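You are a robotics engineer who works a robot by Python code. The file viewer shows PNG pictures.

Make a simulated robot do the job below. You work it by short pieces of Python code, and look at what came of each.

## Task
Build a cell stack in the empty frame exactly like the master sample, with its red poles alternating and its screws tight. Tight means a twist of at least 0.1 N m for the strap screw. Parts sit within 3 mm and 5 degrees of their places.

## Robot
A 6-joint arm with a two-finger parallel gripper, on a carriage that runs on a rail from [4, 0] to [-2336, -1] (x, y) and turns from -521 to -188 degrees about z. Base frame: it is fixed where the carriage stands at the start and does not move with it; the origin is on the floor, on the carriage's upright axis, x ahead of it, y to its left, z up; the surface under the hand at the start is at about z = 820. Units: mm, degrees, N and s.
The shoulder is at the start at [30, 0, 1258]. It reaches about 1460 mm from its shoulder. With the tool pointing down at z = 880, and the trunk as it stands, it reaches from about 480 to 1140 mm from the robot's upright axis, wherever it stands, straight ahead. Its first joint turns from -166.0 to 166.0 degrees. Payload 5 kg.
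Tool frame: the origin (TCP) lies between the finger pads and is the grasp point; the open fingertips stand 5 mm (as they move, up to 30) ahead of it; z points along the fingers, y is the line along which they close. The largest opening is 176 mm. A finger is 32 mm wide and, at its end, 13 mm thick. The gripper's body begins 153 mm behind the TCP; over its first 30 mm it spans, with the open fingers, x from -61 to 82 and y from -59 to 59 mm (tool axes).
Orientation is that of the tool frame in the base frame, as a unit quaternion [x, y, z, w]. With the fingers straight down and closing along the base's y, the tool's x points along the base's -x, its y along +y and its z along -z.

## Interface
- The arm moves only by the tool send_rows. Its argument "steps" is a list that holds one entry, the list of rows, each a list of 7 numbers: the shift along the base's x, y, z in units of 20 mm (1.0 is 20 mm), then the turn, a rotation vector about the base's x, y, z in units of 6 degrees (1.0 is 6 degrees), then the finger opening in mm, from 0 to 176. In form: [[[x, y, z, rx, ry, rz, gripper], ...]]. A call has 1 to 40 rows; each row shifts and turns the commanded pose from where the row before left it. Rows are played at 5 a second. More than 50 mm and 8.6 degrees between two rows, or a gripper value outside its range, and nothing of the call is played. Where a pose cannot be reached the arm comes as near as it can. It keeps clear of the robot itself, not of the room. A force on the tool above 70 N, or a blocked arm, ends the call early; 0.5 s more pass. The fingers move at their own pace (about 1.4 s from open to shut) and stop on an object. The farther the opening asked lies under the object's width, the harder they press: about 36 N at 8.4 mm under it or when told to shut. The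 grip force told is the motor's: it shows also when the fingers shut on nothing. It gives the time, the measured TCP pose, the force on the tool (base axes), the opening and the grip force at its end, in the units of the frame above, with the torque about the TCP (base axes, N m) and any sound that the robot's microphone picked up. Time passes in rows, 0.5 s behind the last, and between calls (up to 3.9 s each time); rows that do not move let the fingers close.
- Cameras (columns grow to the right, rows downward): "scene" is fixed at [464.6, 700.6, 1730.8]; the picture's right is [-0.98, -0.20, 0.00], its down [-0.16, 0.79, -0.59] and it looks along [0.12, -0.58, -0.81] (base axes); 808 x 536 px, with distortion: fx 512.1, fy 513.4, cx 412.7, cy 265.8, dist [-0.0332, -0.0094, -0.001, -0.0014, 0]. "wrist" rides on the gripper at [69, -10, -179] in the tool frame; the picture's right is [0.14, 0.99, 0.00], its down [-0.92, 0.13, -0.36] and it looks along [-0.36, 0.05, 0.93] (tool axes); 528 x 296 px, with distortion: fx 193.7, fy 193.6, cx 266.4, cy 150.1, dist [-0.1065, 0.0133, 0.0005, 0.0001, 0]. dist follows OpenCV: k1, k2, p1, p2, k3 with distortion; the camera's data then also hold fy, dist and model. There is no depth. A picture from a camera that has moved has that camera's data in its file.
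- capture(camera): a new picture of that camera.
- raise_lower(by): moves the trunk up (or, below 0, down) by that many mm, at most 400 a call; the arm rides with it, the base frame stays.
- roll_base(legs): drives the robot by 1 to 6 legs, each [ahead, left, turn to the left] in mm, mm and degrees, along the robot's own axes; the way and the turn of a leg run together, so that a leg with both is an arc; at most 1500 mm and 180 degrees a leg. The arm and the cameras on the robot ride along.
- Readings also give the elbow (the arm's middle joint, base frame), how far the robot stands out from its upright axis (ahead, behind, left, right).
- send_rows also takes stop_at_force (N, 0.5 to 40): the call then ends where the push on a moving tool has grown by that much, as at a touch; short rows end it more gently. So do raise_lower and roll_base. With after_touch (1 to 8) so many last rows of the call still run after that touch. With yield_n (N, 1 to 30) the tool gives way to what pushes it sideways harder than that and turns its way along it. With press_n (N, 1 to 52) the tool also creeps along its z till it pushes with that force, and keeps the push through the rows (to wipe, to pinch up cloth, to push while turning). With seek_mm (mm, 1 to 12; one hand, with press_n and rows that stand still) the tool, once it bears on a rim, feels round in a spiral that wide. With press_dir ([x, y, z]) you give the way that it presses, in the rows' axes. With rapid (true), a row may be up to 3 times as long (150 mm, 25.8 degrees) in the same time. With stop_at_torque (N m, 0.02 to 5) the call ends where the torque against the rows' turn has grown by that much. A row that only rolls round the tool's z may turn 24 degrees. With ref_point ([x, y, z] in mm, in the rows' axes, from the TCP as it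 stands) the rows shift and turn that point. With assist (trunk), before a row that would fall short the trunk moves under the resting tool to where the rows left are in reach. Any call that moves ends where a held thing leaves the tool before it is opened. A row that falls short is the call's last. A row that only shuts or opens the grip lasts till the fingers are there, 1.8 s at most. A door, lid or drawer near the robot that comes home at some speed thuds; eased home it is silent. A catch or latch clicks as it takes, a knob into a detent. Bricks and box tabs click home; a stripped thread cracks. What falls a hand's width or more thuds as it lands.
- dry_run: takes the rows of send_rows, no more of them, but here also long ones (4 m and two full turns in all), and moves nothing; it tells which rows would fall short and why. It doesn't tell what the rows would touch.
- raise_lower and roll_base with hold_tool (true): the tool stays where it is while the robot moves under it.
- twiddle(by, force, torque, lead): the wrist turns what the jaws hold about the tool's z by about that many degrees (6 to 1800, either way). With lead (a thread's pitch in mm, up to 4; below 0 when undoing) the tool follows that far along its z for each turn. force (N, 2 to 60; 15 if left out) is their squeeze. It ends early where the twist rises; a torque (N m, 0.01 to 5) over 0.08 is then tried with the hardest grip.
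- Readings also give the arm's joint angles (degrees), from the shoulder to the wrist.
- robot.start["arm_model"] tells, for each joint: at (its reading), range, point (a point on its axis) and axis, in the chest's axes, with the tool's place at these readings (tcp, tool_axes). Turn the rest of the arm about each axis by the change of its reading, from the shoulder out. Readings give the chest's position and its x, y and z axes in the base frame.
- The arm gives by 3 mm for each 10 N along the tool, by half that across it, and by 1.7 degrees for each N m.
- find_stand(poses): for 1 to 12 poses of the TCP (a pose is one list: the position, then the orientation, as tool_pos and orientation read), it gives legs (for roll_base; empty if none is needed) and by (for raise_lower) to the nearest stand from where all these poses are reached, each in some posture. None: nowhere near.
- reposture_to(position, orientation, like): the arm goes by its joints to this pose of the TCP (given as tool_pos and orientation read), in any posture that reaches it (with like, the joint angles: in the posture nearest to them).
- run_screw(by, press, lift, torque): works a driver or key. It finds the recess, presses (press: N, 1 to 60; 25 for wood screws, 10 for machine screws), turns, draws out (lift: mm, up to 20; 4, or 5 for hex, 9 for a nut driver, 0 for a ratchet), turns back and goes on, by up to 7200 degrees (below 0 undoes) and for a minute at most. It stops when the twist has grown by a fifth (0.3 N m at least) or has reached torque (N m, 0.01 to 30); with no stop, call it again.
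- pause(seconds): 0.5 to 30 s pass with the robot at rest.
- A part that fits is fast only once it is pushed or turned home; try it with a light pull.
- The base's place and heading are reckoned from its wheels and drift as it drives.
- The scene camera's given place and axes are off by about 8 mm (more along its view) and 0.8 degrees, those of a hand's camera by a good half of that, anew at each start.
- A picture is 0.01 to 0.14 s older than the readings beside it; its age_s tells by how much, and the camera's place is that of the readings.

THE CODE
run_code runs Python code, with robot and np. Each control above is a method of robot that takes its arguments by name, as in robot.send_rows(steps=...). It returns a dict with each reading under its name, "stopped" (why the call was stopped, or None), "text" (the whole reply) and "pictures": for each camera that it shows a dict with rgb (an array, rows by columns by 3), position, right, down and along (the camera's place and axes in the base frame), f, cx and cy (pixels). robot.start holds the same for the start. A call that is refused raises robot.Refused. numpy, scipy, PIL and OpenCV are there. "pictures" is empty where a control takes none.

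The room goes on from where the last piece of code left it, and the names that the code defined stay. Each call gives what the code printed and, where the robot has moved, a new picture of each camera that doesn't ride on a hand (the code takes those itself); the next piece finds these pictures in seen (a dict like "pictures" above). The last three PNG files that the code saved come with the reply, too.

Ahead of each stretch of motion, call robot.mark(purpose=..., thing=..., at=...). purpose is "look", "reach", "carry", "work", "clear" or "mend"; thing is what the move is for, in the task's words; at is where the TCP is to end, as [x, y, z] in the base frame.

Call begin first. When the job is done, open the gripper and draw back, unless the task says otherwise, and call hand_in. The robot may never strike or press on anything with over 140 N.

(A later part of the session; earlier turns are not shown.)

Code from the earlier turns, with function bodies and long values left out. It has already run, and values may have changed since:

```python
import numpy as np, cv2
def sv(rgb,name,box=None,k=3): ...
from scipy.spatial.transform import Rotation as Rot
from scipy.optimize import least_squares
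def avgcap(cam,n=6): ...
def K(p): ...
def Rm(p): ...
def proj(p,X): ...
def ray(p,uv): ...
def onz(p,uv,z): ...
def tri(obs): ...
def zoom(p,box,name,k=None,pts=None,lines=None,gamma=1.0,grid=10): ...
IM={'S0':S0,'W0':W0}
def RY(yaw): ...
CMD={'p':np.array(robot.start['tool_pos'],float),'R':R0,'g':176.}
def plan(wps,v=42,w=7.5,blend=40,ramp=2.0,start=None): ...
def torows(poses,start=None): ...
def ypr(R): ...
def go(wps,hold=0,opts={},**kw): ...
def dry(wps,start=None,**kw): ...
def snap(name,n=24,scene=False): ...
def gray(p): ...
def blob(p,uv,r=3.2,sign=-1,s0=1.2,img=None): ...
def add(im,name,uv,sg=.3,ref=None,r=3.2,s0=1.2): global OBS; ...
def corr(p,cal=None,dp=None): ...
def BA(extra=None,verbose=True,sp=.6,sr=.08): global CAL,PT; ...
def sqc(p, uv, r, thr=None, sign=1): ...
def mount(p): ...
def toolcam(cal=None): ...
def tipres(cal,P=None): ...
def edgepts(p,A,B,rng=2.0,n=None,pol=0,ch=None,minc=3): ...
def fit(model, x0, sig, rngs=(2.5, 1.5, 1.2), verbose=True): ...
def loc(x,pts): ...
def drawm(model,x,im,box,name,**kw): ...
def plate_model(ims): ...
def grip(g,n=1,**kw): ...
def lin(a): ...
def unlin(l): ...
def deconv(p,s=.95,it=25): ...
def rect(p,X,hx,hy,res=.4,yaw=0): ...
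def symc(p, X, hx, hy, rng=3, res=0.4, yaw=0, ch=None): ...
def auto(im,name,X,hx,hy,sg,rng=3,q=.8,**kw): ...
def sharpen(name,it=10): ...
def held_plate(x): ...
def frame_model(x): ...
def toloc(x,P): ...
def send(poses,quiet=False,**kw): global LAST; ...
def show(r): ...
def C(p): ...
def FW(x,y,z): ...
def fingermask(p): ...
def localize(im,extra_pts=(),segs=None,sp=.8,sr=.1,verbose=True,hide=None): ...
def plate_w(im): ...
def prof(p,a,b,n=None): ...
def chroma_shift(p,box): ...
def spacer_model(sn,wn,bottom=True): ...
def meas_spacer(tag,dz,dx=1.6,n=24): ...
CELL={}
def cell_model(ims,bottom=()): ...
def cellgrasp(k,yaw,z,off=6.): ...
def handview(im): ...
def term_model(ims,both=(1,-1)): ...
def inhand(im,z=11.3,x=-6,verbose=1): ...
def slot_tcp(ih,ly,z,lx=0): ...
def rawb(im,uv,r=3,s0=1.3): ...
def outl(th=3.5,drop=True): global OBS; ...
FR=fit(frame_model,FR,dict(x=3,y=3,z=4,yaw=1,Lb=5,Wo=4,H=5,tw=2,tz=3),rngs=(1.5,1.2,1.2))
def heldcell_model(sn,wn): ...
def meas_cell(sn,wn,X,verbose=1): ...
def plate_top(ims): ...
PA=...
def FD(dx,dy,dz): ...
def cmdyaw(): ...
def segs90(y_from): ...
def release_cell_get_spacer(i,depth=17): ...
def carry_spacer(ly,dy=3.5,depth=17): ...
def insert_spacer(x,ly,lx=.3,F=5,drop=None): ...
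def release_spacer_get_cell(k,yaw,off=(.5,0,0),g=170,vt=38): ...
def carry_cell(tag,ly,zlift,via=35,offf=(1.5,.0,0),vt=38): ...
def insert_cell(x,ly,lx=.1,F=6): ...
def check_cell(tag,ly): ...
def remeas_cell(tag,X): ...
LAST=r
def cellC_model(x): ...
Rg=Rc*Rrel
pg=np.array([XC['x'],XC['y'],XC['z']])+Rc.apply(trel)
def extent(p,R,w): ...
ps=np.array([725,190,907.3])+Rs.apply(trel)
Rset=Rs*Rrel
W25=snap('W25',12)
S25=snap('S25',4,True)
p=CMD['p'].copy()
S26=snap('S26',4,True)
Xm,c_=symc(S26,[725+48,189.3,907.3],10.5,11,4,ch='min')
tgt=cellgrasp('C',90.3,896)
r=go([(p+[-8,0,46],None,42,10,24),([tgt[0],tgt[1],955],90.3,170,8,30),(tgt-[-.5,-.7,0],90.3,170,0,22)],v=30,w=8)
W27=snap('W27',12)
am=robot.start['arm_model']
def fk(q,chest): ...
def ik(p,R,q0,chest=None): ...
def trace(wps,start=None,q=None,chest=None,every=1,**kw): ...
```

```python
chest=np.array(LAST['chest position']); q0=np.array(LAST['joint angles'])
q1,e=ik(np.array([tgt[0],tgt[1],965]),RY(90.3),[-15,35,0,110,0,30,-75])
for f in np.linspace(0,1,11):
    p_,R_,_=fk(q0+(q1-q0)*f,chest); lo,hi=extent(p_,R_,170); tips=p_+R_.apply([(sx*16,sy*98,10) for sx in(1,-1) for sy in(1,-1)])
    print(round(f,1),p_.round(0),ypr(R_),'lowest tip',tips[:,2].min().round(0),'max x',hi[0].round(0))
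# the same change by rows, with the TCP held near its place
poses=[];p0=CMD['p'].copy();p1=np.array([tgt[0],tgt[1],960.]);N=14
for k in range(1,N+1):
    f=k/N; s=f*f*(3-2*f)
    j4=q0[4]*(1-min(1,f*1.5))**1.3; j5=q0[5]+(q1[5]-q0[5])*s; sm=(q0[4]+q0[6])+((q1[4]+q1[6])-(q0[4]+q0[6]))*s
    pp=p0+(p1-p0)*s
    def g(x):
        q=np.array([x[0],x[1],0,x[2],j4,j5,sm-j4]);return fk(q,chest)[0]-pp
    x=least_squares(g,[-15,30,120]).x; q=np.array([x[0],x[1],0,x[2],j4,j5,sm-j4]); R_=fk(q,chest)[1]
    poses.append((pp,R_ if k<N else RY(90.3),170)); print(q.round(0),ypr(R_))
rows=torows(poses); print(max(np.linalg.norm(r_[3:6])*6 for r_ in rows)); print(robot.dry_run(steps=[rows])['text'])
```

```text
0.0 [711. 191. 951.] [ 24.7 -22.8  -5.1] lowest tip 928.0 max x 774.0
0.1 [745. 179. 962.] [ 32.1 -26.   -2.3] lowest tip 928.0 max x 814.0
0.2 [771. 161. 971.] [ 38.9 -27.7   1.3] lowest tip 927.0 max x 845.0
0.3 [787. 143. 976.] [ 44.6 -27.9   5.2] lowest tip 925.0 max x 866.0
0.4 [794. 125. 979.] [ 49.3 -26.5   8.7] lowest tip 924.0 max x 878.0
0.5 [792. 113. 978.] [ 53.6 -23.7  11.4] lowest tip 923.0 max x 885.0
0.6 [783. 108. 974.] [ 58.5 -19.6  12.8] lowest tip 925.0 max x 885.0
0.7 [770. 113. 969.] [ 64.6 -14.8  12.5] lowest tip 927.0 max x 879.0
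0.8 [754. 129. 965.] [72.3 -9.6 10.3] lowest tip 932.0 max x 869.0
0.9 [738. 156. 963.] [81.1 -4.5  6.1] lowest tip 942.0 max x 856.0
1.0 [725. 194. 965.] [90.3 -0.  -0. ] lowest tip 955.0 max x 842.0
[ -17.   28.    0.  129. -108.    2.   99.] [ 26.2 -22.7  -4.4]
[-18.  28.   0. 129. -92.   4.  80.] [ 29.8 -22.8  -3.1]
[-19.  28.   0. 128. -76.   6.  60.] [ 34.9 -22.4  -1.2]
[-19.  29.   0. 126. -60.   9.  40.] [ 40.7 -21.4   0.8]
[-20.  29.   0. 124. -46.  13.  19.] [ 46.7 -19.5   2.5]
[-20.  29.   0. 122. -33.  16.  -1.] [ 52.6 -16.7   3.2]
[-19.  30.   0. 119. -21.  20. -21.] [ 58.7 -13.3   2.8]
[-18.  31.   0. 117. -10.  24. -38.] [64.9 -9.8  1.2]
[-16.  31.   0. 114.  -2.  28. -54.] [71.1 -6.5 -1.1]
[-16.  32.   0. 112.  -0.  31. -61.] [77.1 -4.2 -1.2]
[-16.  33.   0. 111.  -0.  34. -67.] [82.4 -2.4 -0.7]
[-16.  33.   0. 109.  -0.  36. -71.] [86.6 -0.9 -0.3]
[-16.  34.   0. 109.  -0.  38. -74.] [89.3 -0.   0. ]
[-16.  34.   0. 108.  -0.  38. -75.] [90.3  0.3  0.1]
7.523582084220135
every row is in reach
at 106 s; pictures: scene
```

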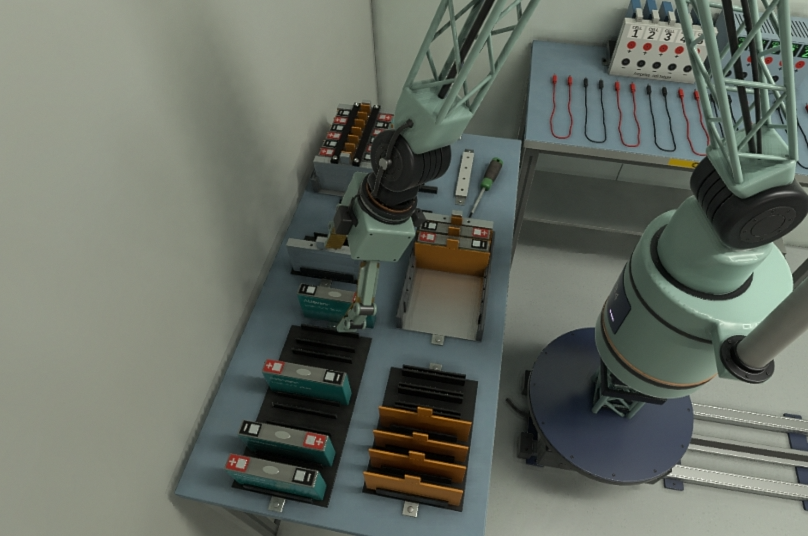

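```python
_send=send
def send(poses,quiet=False,**kw):
    r=_send(poses,quiet=True,**kw)
    if 'out of reach' in r['text']:
        CMD['p']=np.array(r['tool_pos'],float); CMD['R']=Rot.from_quat(r['orientation']); r['stopped']=r['stopped'] or 'short'; quiet=False
    if not quiet: show(r)
    return r
robot.mark(purpose='mend',thing='cell',at=p1.round().tolist())
r=send(poses); print(r['joint angles'])
S28=snap('S28',4,True); W28=snap('W28',12); sharpen('W28')
P=np.array([symc(S28,[725+s*48,188.5,907.3],10.5,11,3,ch='min')[0] for s in(-1,1)]); print(P)
IH=inhand('W28',z=907.3-960)
zoom(W28,(0,0,528,296),'a.png',k=3,grid=50,gamma=.8)
```

```text
t 109.4 pos [725.1, 192.4, 960.9] yaw,lean [90.24, -0.08, -0.08] F [-0.8, -0.5, 0.4] T [-0.03, -0.07, 0.01] w 170.2 gf 0.0 | pos-cmd [-0.2, -1.9, 0.9]
[-15.5, 33.6, 0.0, 108.5, 0.2, 37.8, -75.0]
[[677.4 188.5 907.3]
 [773.2 188.6 907.3]]
{'x': (-4.2, 0.19), 'y': (0.02, 0.12), 'z': (-51.99, 0.55), 'yaw': (89.52, 0.14), 's': (7.08, 0.08)}
a.png k 3 origin 0 0
at 109 s; pictures: scene, a.png
```

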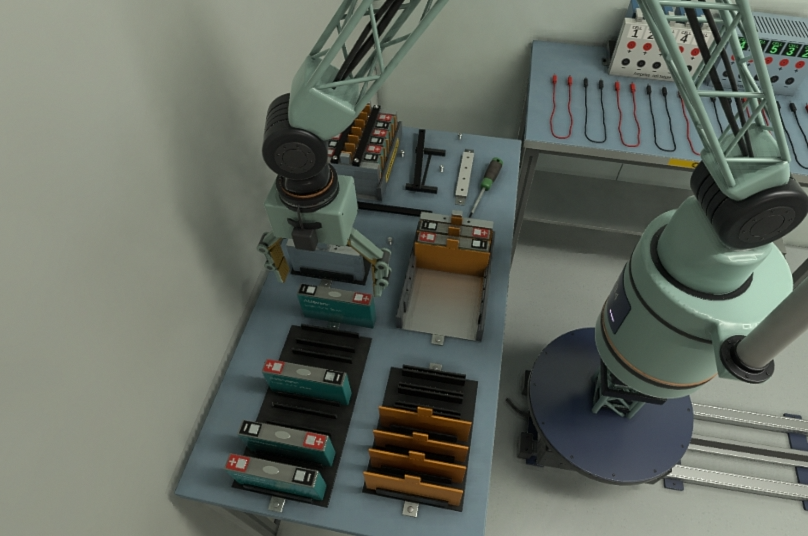

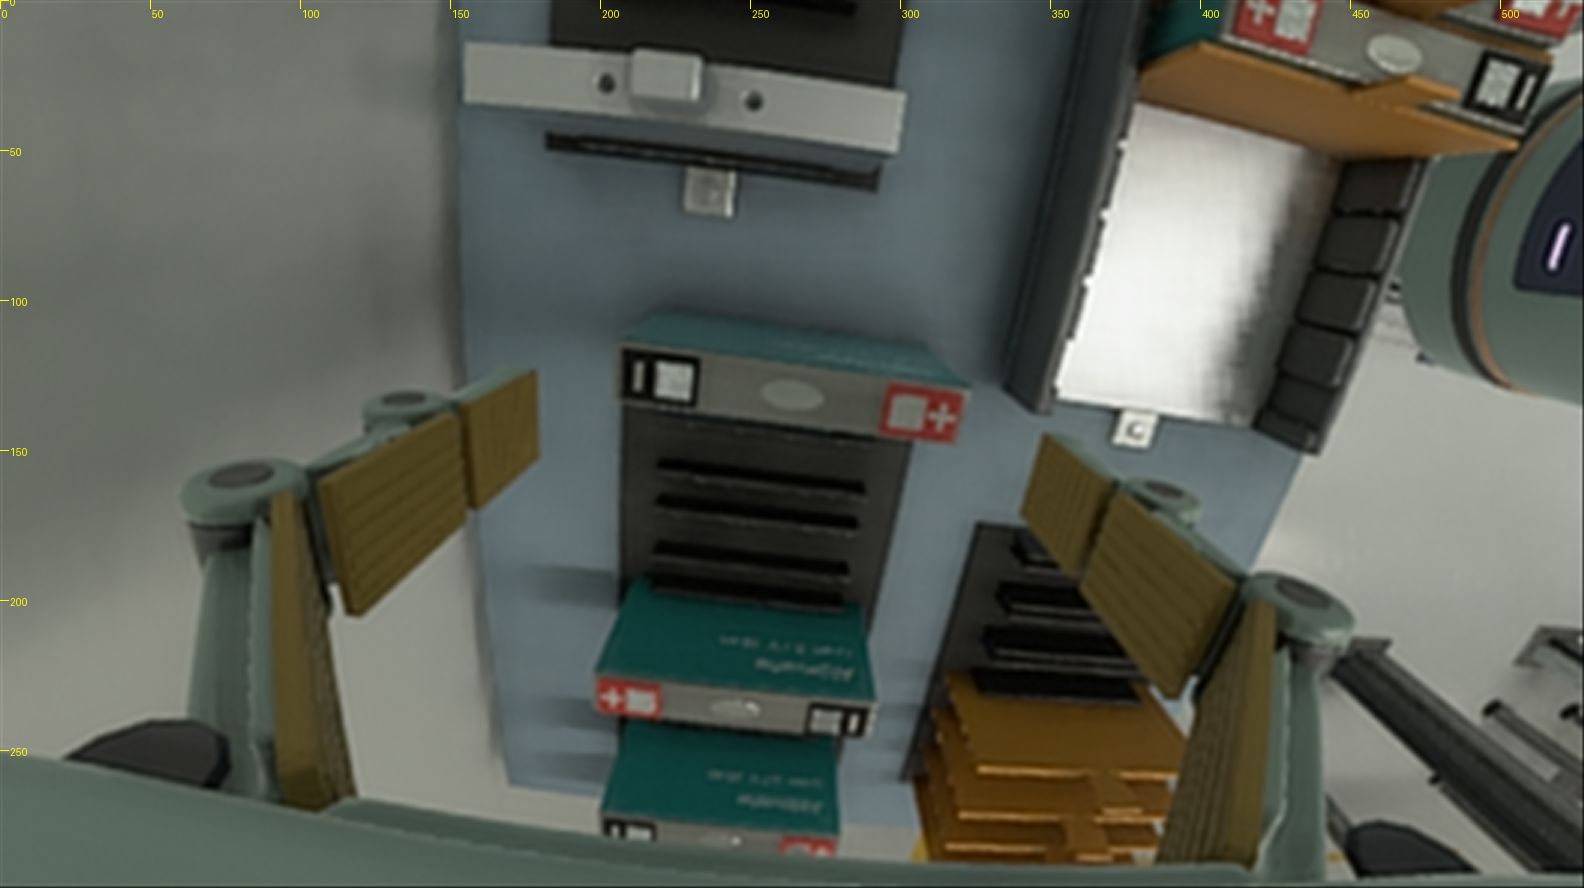

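```python
def go(wps,hold=0,opts={},check=True,**kw):
    ps=plan(wps,**kw)
    if check and len(ps)>2:
        q=np.array(LAST['joint angles']);mn=99;mx=0
        for p_,R_,g_ in ps:
            q2,e=ik(p_,R_,q); mn=min(mn,abs(q2[5])); mx=max(mx,np.abs(q2-q).max()); q=q2
        d=robot.dry_run(steps=[torows(ps[:40])])['text']
        if 'every row is in reach' not in d or (mn<8 and mx>20): raise RuntimeError(f'path refused: {d}; wrist bend {mn:.0f}, joint step {mx:.0f}')
    ps+= [ps[-1]]*hold
    return send(ps,**opts)
p=CMD['p'].copy()
robot.mark(purpose='reach',thing='cell',at=[725,195,896])
r=go([(p+[0,1.6,-63.3],cmdyaw()-.35,170)],v=22)
IH=dict(IH,x=-5.8)
xc=carry_cell('29',-15.25,968,via=60,offf=(0,-.8,0))
zoom(IM['W29'],(150,0,380,200),'a.png',k=5,gamma=.8)
```

```text
t 110.7 pos [728.0, 193.9, 893.5] yaw,lean [90.16, -0.08, -0.08] F [-0.9, 0.7, 0.0] T [-0.01, 0.01, 0.01] w 169.8 gf 0.1 | pos-cmd [2.7, -2.0, -3.2]
{'x': (-5.0, 0.13), 'y': (0.14, 0.07), 'z': (12.17, 0.24), 'yaw': (89.76, 0.1), 's': (7.02, 0.05)}
t 114.9 pos [517.2, 58.6, 953.0] yaw,lean [90.81, 0.0, 0.0] F [0.8, -0.5, -7.2] T [0.02, 0.04, -0.01] w 148.1 gf 36.4 | pos-cmd [-1.3, -2.3, -0.0]
W29 dp [-0.72, 2.28, 1.12, 0.57, 0.06, -0.08] pts 0 edges 10 rms 0.6 cam [ 524.6   -6.8 1127.9]
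{'x': (517.89, 0.14), 'y': (54.83, 0.14), 'z': (966.19, 0.32), 'yaw': (0.75, 0.11), 'rx': (-0.07, 0.31), 'ry': (-0.14, 0.22), 's': (7.03, 0.07), 'Hh': (89.11, 0.87), 't': (2.53, 0.6)}
local [ -0.6 -10.5 145. ] yaw 0.43
a.png k 5 origin 150 0
at 115 s; pictures: scene, a.png
```

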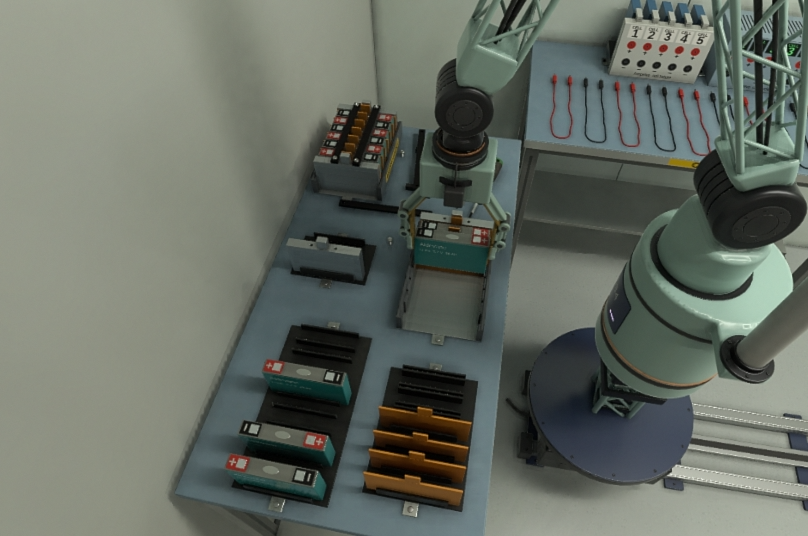

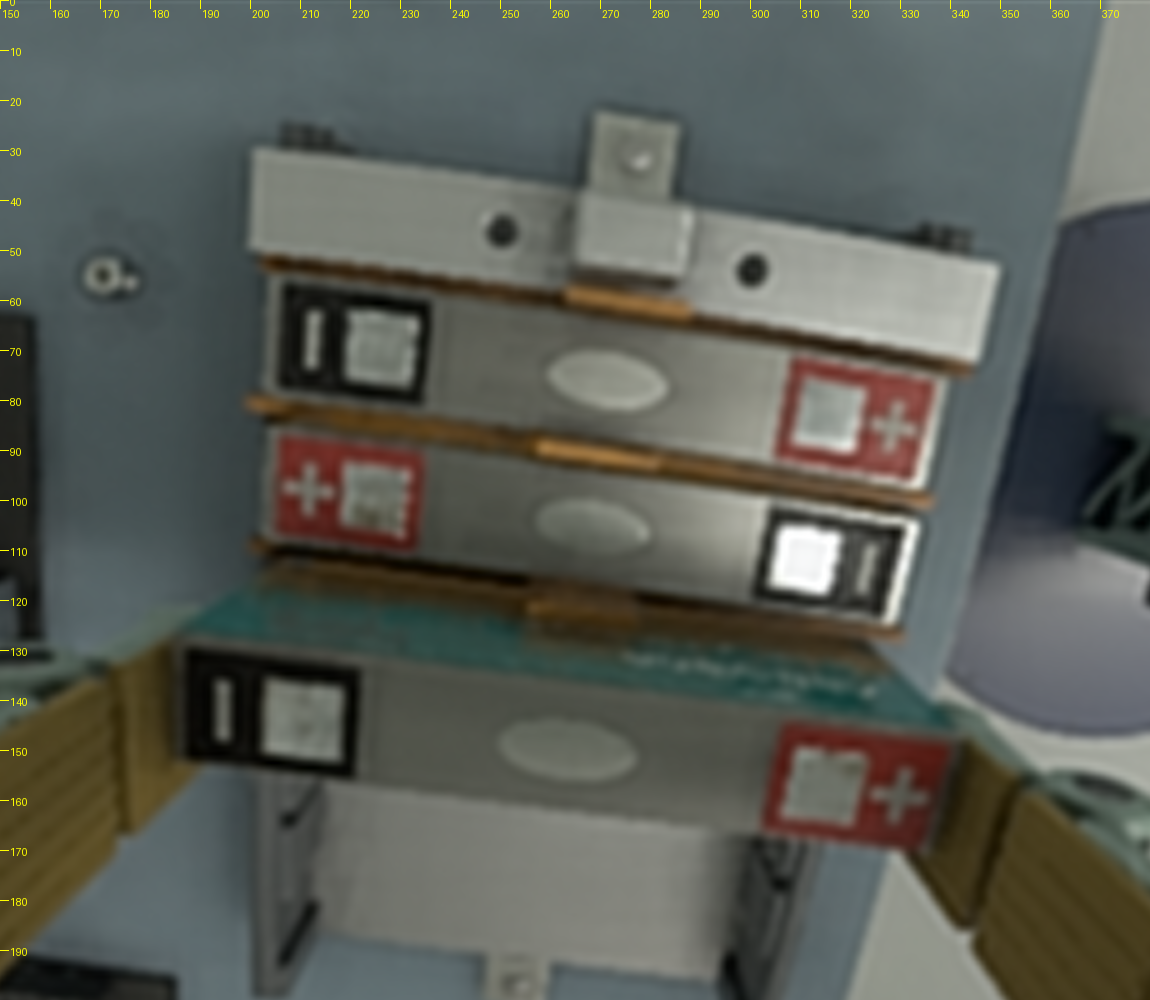

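```python
def stack_pts(sn,n):
    out=[]
    for i in range(n):
        out.append(np.array([symc(IM[sn],FW(s*48,-76.25+30.5*i-.5,912.3),10.5,11,2.5,ch='min')[0] for s in(-1,1)]))
    return out
ST=stack_pts('S28',2); print([toloc(FR,s).round(1).tolist() for s in ST])
PA2=fit(plate_top(['S28']),PA,dict(x=3,y=3,yaw=1)); print(toloc(FR,[PA2['x'],PA2['y'],PA2['z']]))
w=IM['W29']
for s in ST:
    for X in s: print((symc(w,X,10.5,11,3,ch='min')[0]-X).round(1),end=' ')
print(); xc=meas_cell('S29','W29',[xc['x'],xc['y'],xc['z']],2)
ih=inhand('W29',x=-5); c=corr(w); print(c['position'])
```

```text
[[[-47.1, -77.3, 91.1], [49.2, -77.4, 91.1]], [[-48.3, -46.0, 91.1], [47.9, -46.3, 91.1]]]
{'x': (519.6, 0.28), 'y': (-38.14, 0.19), 'yaw': (0.15, 0.21)}
[[   0.6 -103.5   90. ]]
[-1.   2.7  0. ] [-0.8  2.6  0. ] [-0.9  2.3  0. ] [-0.7  1.1  0. ] 
{'x': (517.88, 0.14), 'y': (54.82, 0.14), 'z': (966.21, 0.32), 'yaw': (0.74, 0.11), 'rx': (-0.07, 0.31), 'ry': (-0.16, 0.22), 's': (7.03, 0.07), 'Hh': (89.14, 0.87), 't': (2.49, 0.6)}
[('S29', 2, -0.56), ('S29', 2, -0.29), ('S29', 2, 0.01), ('S29', 2, -0.29), ('S29', 2, -0.33), ('S29', 2, -0.3), ('S29', 2, -0.07), ('S29', 2, -0.23), ('W29', 3, 0.13), ('W29', 3, -0.01), ('W29', 3, 0.8), ('W29', 3, 0.99), ('W29', 3, 0.02), ('W29', 3, 0.13), ('W29', 3, -0.51), ('W29', 3, -0.17), ('S29', 20, -0.04), ('S29', 22, 0.0)]
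local [ -0.6 -10.5 145. ] yaw 0.42
{'x': (-5.05, 0.13), 'y': (0.15, 0.07), 'z': (12.16, 0.25), 'yaw': (89.8, 0.1), 's': (7.05, 0.05)}
[ 524.6   -6.8 1127.9]
at 115 s; pictures: none, as the robot has not moved
```

```python
def localize90(im,ly,n=None,verbose=True):
    p=IM[im]; p['dp']=np.zeros(6); ex=[]; m=fingermask(p)
    for s in ST[:n]:
        for X in s:
            uv=proj(corr(p),X)[0]
            if not(12<uv[0]<515 and 12<uv[1]<122+(uv[0]-190)*.11-6): continue
            Y,c=symc(p,X,10.5,11,4.5,ch='min')
            if c>.85: ex.append((X,proj(corr(p),Y)[0],.25))
    localize(im,extra_pts=ex,segs=segs90(ly+60),sp=1.2,sr=.2,verbose=verbose,pre=True)
def localize(im,extra_pts=(),segs=None,sp=.8,sr=.1,verbose=True,hide=None,pre=False):
    p=IM[im]; p['dp']=np.zeros(6); m=fingermask(p); pri=np.array([sp]*3+[sr]*3)
    if hide: cv2.fillPoly(m,[np.array(h,np.int32) for h in hide],1)
    def vis(uv): 
        u,v=np.round(uv).astype(int); return 5<u<522 and 5<v<290 and not m[v,u]
    pc=corr(p); P=list(extra_pts)
    for k in ('h1','h2','h3','h4'):
        uv=proj(pc,PT[k])[0]
        if vis(uv) and (PT[k]-pc['position'])@pc['along']>100 and np.hypot(*(uv-[266,150]))<230 and segs is None:
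            n=blob(dict(p,rgbf=p.get('raw',p['rgbf'])),uv,3,-1,1.2)
            if np.hypot(*(n-uv))<2: P.append((PT[k],n,.15))
    if P: p['dp']=least_squares(lambda d:np.concatenate([(proj(corr(p,None,d),X)[0]-uv)/s for X,uv,s in P]+[d/pri]),p['dp'],loss='soft_l1').x
    Lb,Wo,H=FR['Lb'],FR['Wo'],FR['H']; c=dict(ch=(-1,.2,.8),minc=1.5)
    SG=segs if segs is not None else [((-Wo,-Lb+3,H),(-Wo,0,H),c),((-Wo,0,H),(-Wo,Lb-3,H),c),((-68,Lb,0),(-18,Lb,0),{}),((18,Lb,0),(66,Lb,0),{}),((-Wo+2,Lb,H),(-Wo+6,Lb,H),{}),((Wo-2,Lb,H),(Wo-6,Lb,H),{}),((Wo,50,H),(Wo,Lb-3,H),{})]+[((sx*FR['tw'],Lb+5,FR['tz']),(sx*FR['tw'],Lb+20,FR['tz']),{}) for sx in(1,-1)]
    for rng in (1.5 if P else 2.2,1.2):
        E=[]
        for a,b,o in SG:
            A,B=loc(FR,[a,b]); es=[e for e in edgepts(p,A,B,rng,**o) if vis(e[1])]
            if es: E.append((np.array([A+(B-A)*e[0] for e in es]),np.array([e[1] for e in es]),np.array([e[2] for e in es])))
        def parts(d):
            pc=corr(p,None,d)
            return [(proj(pc,X)[0]-uv)/s for X,uv,s in P]+[((proj(pc,X)-uv)*n).sum(1)/.2/np.sqrt(max(1,len(X)/3)) for X,uv,n in E]
        s=least_squares(lambda d:np.concatenate(parts(d)+[d/pri]),p['dp'],loss='soft_l1'); p['dp']=s.x
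    if verbose: print(im,'dp',np.round(s.x,2).tolist(),'pts',len(P),'edges',len(E),'rms',np.sqrt(np.mean(np.concatenate(parts(s.x))**2)).round(2),'cam',corr(p)['position'])
localize90('W29',-15.25)
xc=meas_cell('S29','W29',FW(0,-11,965),2)
```

```text
W29 dp [-0.52, -1.77, -0.86, 0.04, 0.04, -0.03] pts 2 edges 10 rms 0.88 cam [ 525.1  -11.3 1128.3]
{'x': (517.95, 0.08), 'y': (52.76, 0.09), 'z': (965.03, 0.17), 'yaw': (0.65, 0.1), 'rx': (-0.03, 0.29), 'ry': (-0.13, 0.17), 's': (7.08, 0.05), 'Hh': (90.62, 0.72), 't': (3.73, 0.49)}
[('S29', 2, -0.11), ('S29', 2, 0.15), ('S29', 2, -0.06), ('S29', 2, -0.31), ('S29', 2, 0.08), ('S29', 2, 0.1), ('S29', 2, -0.05), ('S29', 2, -0.16), ('W29', 3, 0.04), ('W29', 3, -0.04), ('W29', 3, -0.05), ('W29', 3, 0.04), ('W29', 3, -0.18), ('W29', 3, 0.08), ('W29', 3, 0.02), ('W29', 3, 0.25), ('S29', 20, -0.03), ('S29', 22, 0.0)]
local [ -0.5 -12.6 143.8] yaw 0.33
at 115 s; pictures: none, as the robot has not moved
```

```python
def remeas_cell(tag,X,verbose=1):
    snap('W'+tag,12); snap('S'+tag,4,True); sharpen('W'+tag); localize90('W'+tag,toloc(FR,X)[0][1])
    return meas_cell('S'+tag,'W'+tag,X,verbose)
def carry_cell(tag,ly,zlift,via=35,offf=(-.5,-2.,0),vt=38):
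    grip(120,3,quiet=True)
    snap('Wg',12); sharpen('Wg'); ih=inhand('Wg',x=IH['x'])
    hp,yw=slot_tcp(ih,ly+4.5,FR['z']+53+91-ih['z']); hp=hp-offf
    robot.mark(purpose='carry',thing='cell',at=slot_tcp(ih,ly,901)[0].round().tolist())
    p=CMD['p'].copy()
    r=go([([p[0],p[1],zlift],None,None,32,30),([hp[0],hp[1]+via,zlift],yw,None,32,vt),(hp,yw,None,0,22)],hold=1,v=38,w=8)
    return remeas_cell(tag,FW(0,ly+4.5,FR['z']+144),2)
left=insert_cell(xc,-15.7,lx=0)
xc=remeas_cell('30',FW(0,-15.7,912.3+left))
```

```text
t 117.5 pos [519.5, 57.0, 914.3] yaw,lean [90.81, 0.08, 0.08] F [-3.0, -0.4, -5.1] T [0.01, 0.13, -0.05] w 148.1 gf 36.1 | pos-cmd [0.4, -0.8, 0.0]
  > stopped in row 11: the force on the tool changed by as much as was asked; the commanded pose now lies on the row's line, as far along as the tool got
bottom is above the floor by 14.1
W30 dp [-0.02, -1.08, 0.88, 0.14, 0.06, -0.04] pts 2 edges 10 rms 0.81 cam [ 527.2  -12.3 1088.7]
{'x': (519.5, 0.08), 'y': (51.38, 0.09), 'z': (925.35, 0.18), 'yaw': (0.55, 0.1), 'rx': (-0.1, 0.31), 'ry': (0.2, 0.19), 's': (7.08, 0.05), 'Hh': (89.24, 0.82), 't': (4.24, 0.51)}
local [  1.  -13.9 104.2] yaw 0.23
at 118 s; pictures: scene
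```

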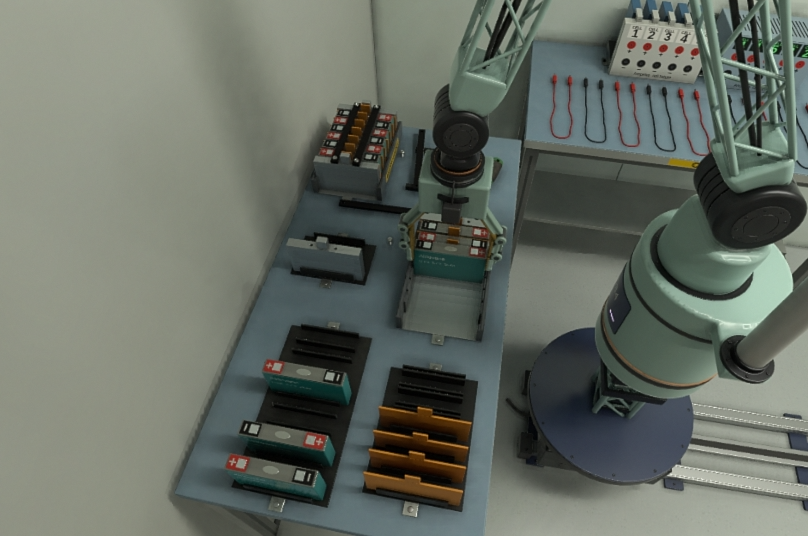

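```python
p=CMD['p'].copy(); y0=cmdyaw()-.2
r=go([(p+FD(-1.4,-1,-1),y0,None,1,2),(p+FD(-1.4,-2,-8),y0,None,1,4),(p+FD(-1.4,-2,-18),y0,None,0,3)],v=4,ramp=1,opts=dict(stop_at_force=6))
xc=remeas_cell('31',FW(0,-15.7,925.35-(p[2]-CMD['p'][2])))
zoom(IM['W31'],(150,0,380,200),'a.png',k=5,gamma=.8)
```

```text
t 119.6 pos [519.6, 55.8, 903.0] yaw,lean [90.32, 1.05, 0.08] F [-5.4, -1.4, 14.0] T [0.06, -1.0, -0.03] w 148.1 gf 36.1 | pos-cmd [1.9, 0.0, 0.0]
  > stopped in row 8: the force on the tool changed by as much as was asked; the commanded pose now lies on the row's line, as far along as the tool got
W31 dp [-0.75, -1.0, -0.94, 0.08, 0.11, -0.0] pts 2 edges 9 rms 0.42 cam [ 526.6  -14.3 1076.7]
{'x': (518.89, 0.08), 'y': (49.72, 0.09), 'z': (912.95, 0.18), 'yaw': (0.26, 0.09), 'rx': (-0.07, 0.29), 'ry': (-0.1, 0.18), 's': (7.06, 0.05), 'Hh': (90.41, 0.79), 't': (4.81, 0.51)}
local [  0.4 -15.6  91.8] yaw -0.06
a.png k 5 origin 150 0
at 120 s; pictures: scene, a.png
```

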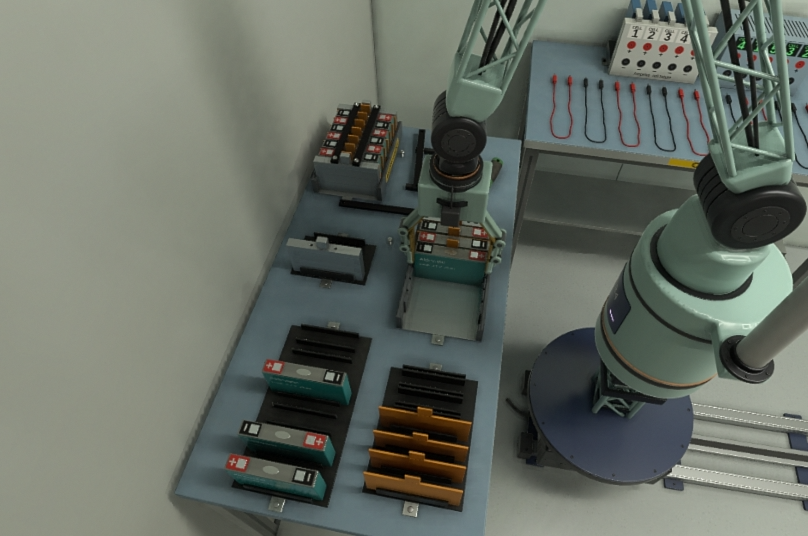

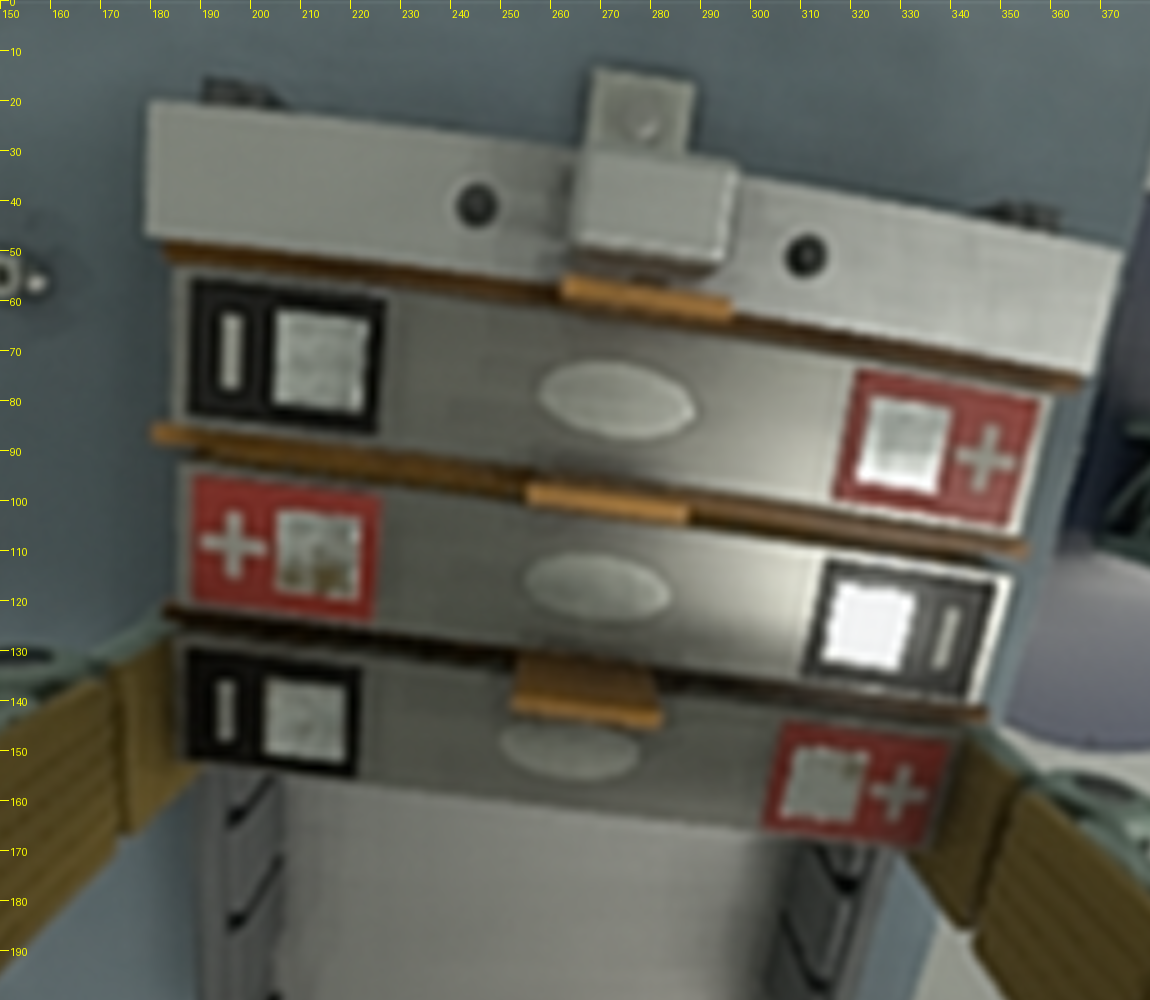

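```python
print(LAST['text'])
r=robot.pause(seconds=.5); LAST=r; print(r['text'])
```

```text
clock: 119.6
tool_pos: [519.6, 55.8, 903.0]
orientation: [0.709, -0.705, -0.006, 0.007]
force: [-5.4, -1.4, 14.0]
torque: [0.06, -1.0, -0.03]
width: 148.1
gripper_force: 36.1
joint angles: [-6.4, 27.0, 0.0, 138.3, 0.1, 15.7, -84.1]
elbow: [361.2, 37.1, 1680.4]
joints allow a turn about the tool's z of: [250.0, -90.0]
trunk travel left (down, up): [-87.0, 263.0]
robot x, y, heading: [2.9, -1.7, 0.1]
stands out: [626.0, 2566.0, 344.0, 247.0]
chest position: [0.7, -0.6, 1120.6]
chest axes: [[1.0, 0.0, -0.0006], [0.0, 1.0, -0.0001], [0.0006, 0.0001, 1.0]]
stopped in row 8: the force on the tool changed by as much as was asked; the commanded pose now lies on the row's line, as far along as the tool got
clock: 120.3
tool_pos: [518.3, 55.1, 901.6]
orientation: [0.709, -0.705, -0.002, 0.001]
force: [1.8, 0.4, -2.2]
mean force: [0.21, 0.63, -3.75]
torque: [-0.02, 0.71, -0.01]
width: 148.1
gripper_force: 35.5
joint angles: [-6.4, 26.9, 0.0, 138.9, 0.2, 14.4, -84.1]
elbow: [363.2, 36.4, 1678.6]
trunk travel left (down, up): [-87.0, 263.0]
robot x, y, heading: [2.8, -1.7, 0.1]
stands out: [625.0, 2566.0, 343.0, 247.0]
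chest position: [-0.1, -0.0, 1120.2]
chest axes: [[1.0, 0.0, -0.0001], [0.0, 1.0, 0.0], [0.0001, 0.0, 1.0]]
at 120 s; pictures: scene
```

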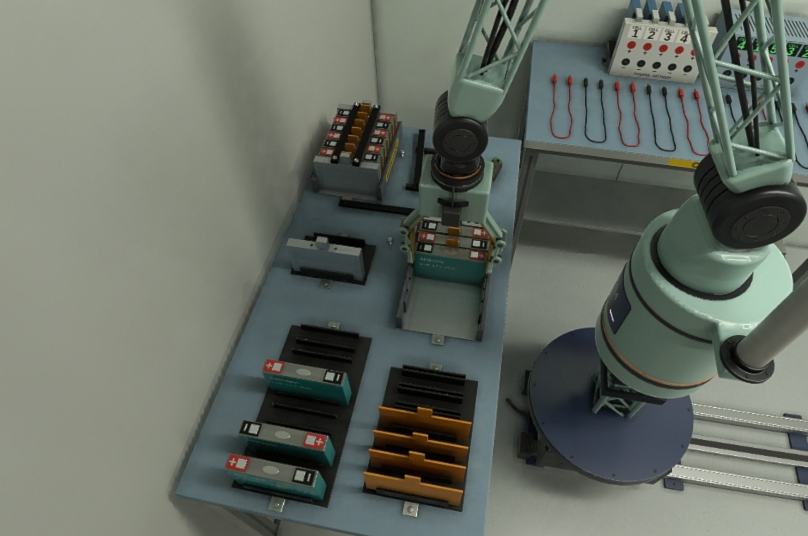

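```python
CMD['p'][2]=902.
OFFR=np.array([-.5,-2.,-.8]); OFFF=np.array([-.2,-.8,0])
r=release_cell_get_spacer(3)
r=carry_spacer(0)
x=meas_spacer('32',38.2,0)
zoom(IM['W32'],(160,45,340,200),'a.png',k=6,gamma=.8)
```

```text
t 125.4 pos [514.0, 394.9, 943.4] yaw,lean [0.34, 0.11, 0.23] F [0.7, -0.1, 0.3] T [0.02, -0.04, 0.0] w 15.9 gf 0.0 | pos-cmd [1.2, -0.4, -0.6]
t 126.3 pos [514.1, 395.0, 943.2] yaw,lean [0.23, 0.11, 0.11] F ('mean', [0.12, 0.32, 0.25]) T [0.06, -0.01, -0.03] w 2.9 gf 29.9 | pos-cmd [1.3, -0.3, -0.8]
t 129.5 pos [520.4, 68.7, 999.8] yaw,lean [0.34, 0.11, 0.11] F [-0.3, 0.6, -0.9] T [0.01, -0.01, 0.01] w 2.9 gf 29.8 | pos-cmd [1.8, -0.9, 1.1]
W32 dp [-0.0, -0.13, 2.25, -0.04, 0.12, 0.08] pts 4 edges 8 rms 0.45 cam [ 451.    63.1 1174.7]
{'x': (519.75, 0.25), 'y': (68.82, 0.22), 'z': (962.99, 0.38), 'yaw': (0.11, 0.23), 'rx': (0.01, 0.19), 'ry': (0.43, 0.27), 'T': (1.74, 0.1), 'Hh': (84.79, 0.61), 'b': (0.89, 0.21)}
local top [  1.4   3.5 141.8] start [  0.9   4.4 140.6]
a.png k 6 origin 160 45
at 130 s; pictures: scene, a.png
```

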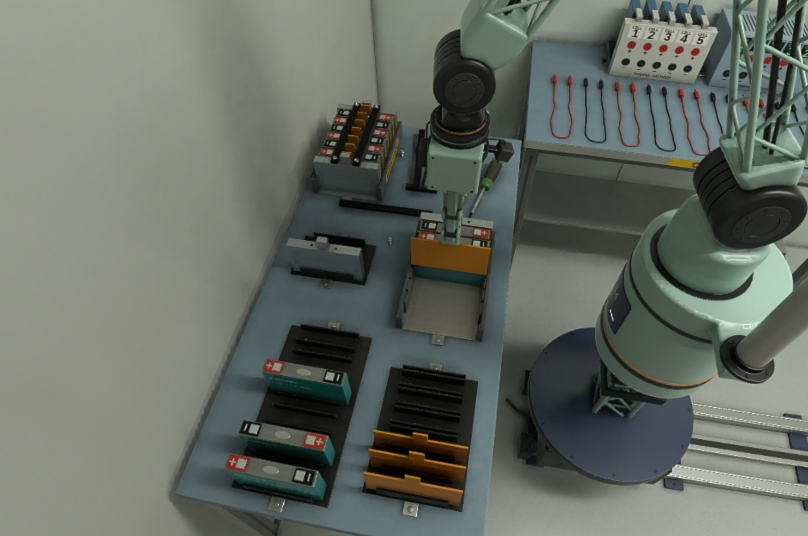

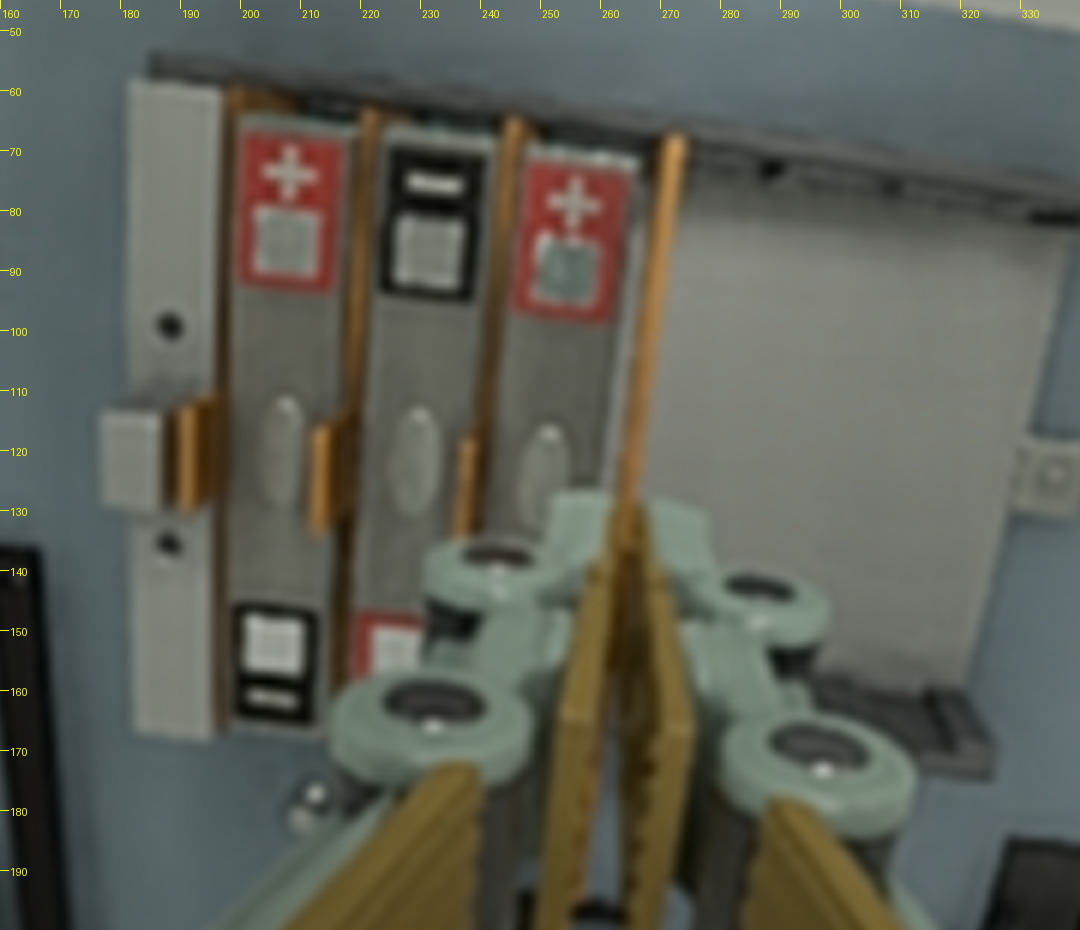

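```python
left=insert_spacer(x,0,lx=-.1)
if left<3:
    r=release_spacer_get_cell('R1',CELL['R1']['yaw']+90,off=(.3,-1.5,0))
    W33=snap('W33',12); sharpen('W33'); IH=inhand('W33')
    zoom(W33,(0,0,528,296),'a.png',k=2,grid=50,gamma=.8)
```

```text
t 133.4 pos [519.1, 64.9, 944.3] yaw,lean [0.46, -0.0, 0.11] F [-0.3, -0.5, 0.7] T [0.02, -0.05, -0.12] w 2.9 gf 29.9 | pos-cmd [2.0, -1.2, 0.0]
  > stopped in row 17: the force on the tool changed by as much as was asked; the commanded pose now lies on the row's line, as far along as the tool got
bottom is above the floor by 1.4
t 138.5 pos [733.9, 363.5, 899.4] yaw,lean [90.16, 0.0, 0.0] F [-0.1, 0.3, -0.8] T [0.0, 0.01, 0.0] w 169.8 gf 0.0 | pos-cmd [1.0, -1.4, 0.7]
{'x': (-5.52, 0.14), 'y': (0.26, 0.08), 'z': (11.6, 0.27), 'yaw': (90.18, 0.12), 's': (7.06, 0.06)}
a.png k 2 origin 0 0
at 138 s; pictures: scene, a.png
```

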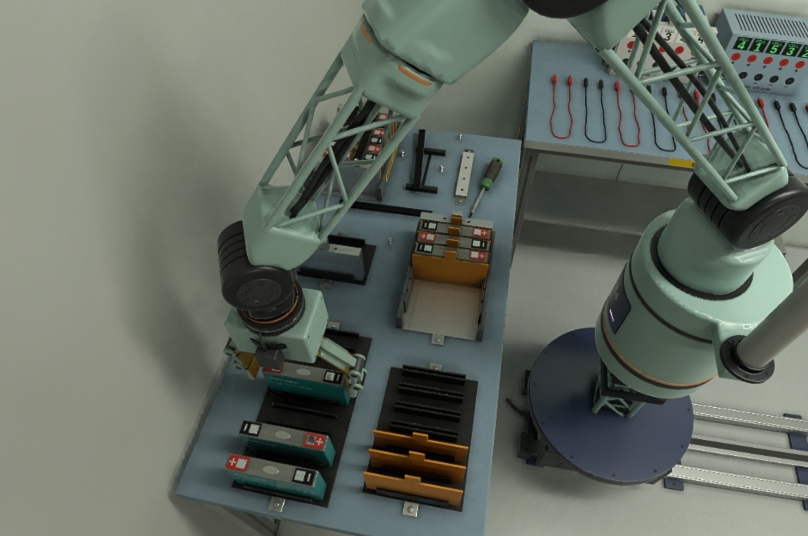

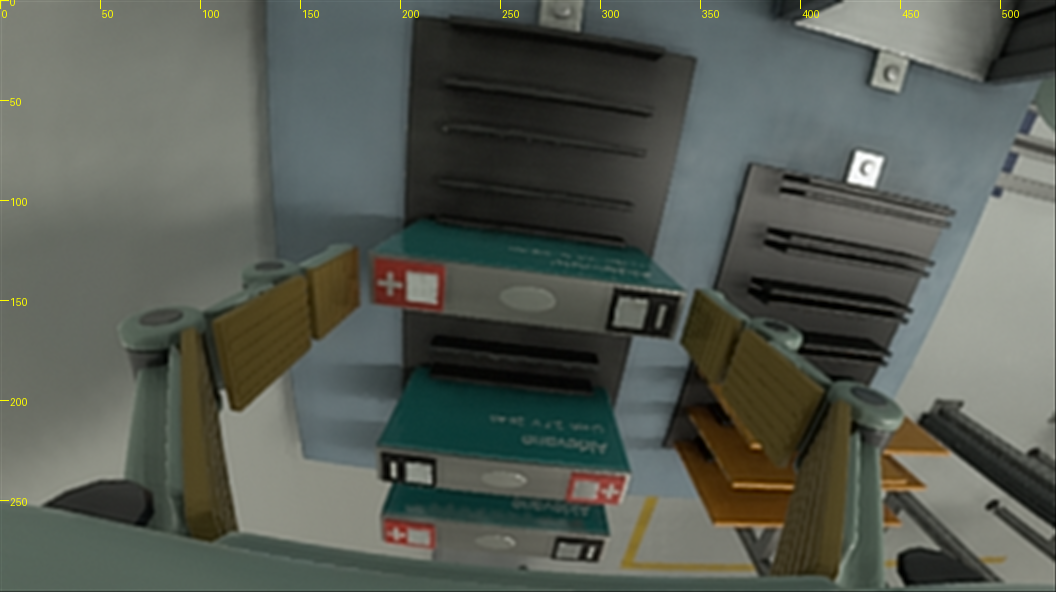

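```python
snap('S33',4,True); ST=stack_pts('S33',3); print([toloc(FR,s)[:,:2].round(1).tolist() for s in ST])
xc=carry_cell('34',15.25,968,via=55,offf=(1.3,-1.5,0))
zoom(IM['W34'],(150,0,380,200),'a.png',k=4,gamma=.8)
```

```text
[[[-47.1, -77.3], [49.2, -77.4]], [[-48.3, -46.0], [47.9, -46.4]], [[-47.9, -16.3], [48.0, -16.3]]]
{'x': (-6.08, 0.13), 'y': (0.13, 0.08), 'z': (11.64, 0.25), 'yaw': (90.05, 0.11), 's': (7.02, 0.06)}
t 143.2 pos [517.0, 91.1, 953.4] yaw,lean [90.32, 0.16, 0.0] F [-1.2, -0.8, -6.8] T [0.0, -0.04, -0.01] w 148.0 gf 35.9 | pos-cmd [-0.1, -1.6, -0.1]
W34 dp [-0.28, -2.58, 0.92, -0.21, 0.2, 0.13] pts 4 edges 9 rms 1.06 cam [ 524.8   20.4 1127.4]
{'x': (517.3, 0.08), 'y': (83.89, 0.09), 'z': (964.31, 0.16), 'yaw': (0.2, 0.09), 'rx': (-0.01, 0.28), 'ry': (0.2, 0.18), 's': (7.09, 0.05), 'Hh': (91.26, 0.74), 't': (3.6, 0.48)}
[('S34', 2, -0.11), ('S34', 2, 0.1), ('S34', 2, -0.1), ('S34', 2, -0.17), ('S34', 2, -0.12), ('S34', 2, 0.11), ('S34', 2, 0.06), ('S34', 2, -0.03), ('W34', 3, 0.06), ('W34', 3, -0.03), ('W34', 3, -0.08), ('W34', 3, 0.17), ('W34', 3, -0.07), ('W34', 3, 0.06), ('W34', 3, 0.03), ('W34', 3, 0.04), ('S34', 24, -0.04), ('S34', 22, -0.02)]
local [ -1.   18.6 143.1] yaw -0.12
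a.png k 4 origin 150 0
at 143 s; pictures: scene, a.png
```

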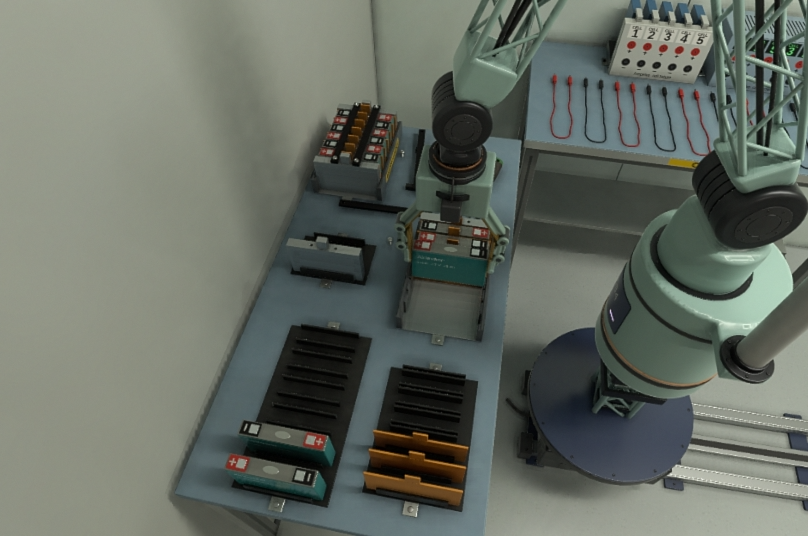

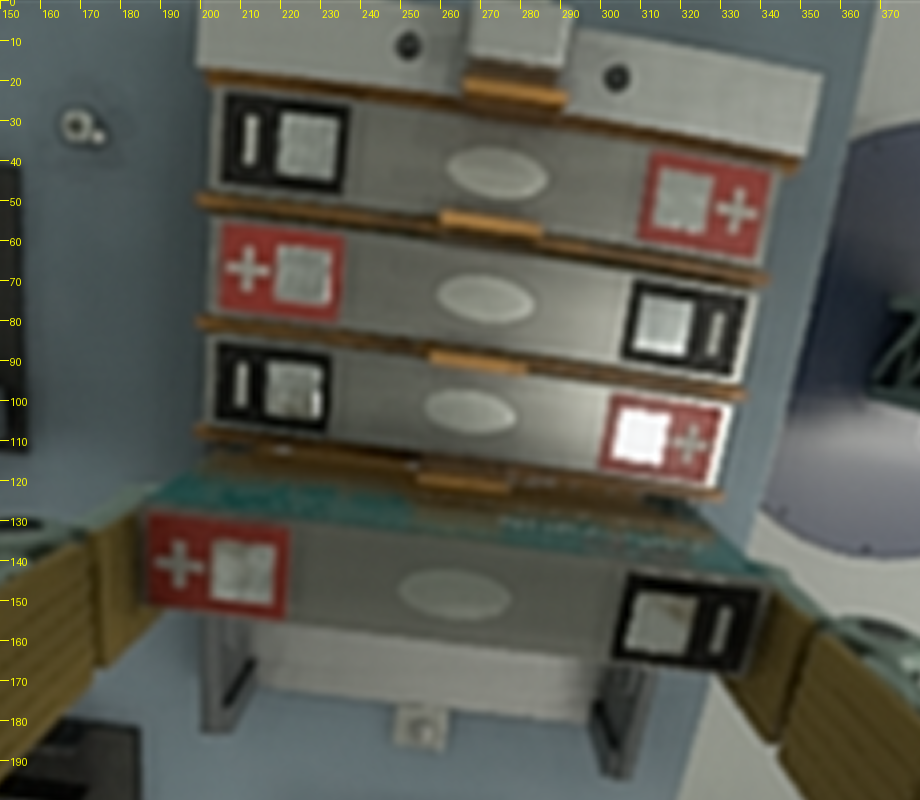

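```python
left=insert_cell(xc,14.8,lx=-.7)
xc=remeas_cell('35',FW(0,14.8,912.6+max(left,0)))
```

```text
t 146.7 pos [518.8, 87.7, 901.3] yaw,lean [90.0, -0.24, 0.08] F [-0.2, 0.4, -5.9] T [0.05, -0.09, -0.01] w 148.0 gf 36.0 | pos-cmd [1.4, -1.2, 0.0]
  > stopped in row 15: the force on the tool changed by as much as was asked; the commanded pose now lies on the row's line, as far along as the tool got
bottom is above the floor by -0.1
W35 dp [0.7, -1.11, 1.03, 0.28, 0.07, 0.14] pts 4 edges 8 rms 0.84 cam [ 525.6   18.6 1076.6]
{'x': (519.5, 0.08), 'y': (80.68, 0.09), 'z': (912.94, 0.17), 'yaw': (0.05, 0.1), 'rx': (-0.06, 0.29), 'ry': (-0.03, 0.18), 's': (7.07, 0.05), 'Hh': (90.53, 0.83), 't': (4.47, 0.52)}
local [ 1.2 15.3 91.8] yaw -0.27
at 147 s; pictures: scene
```

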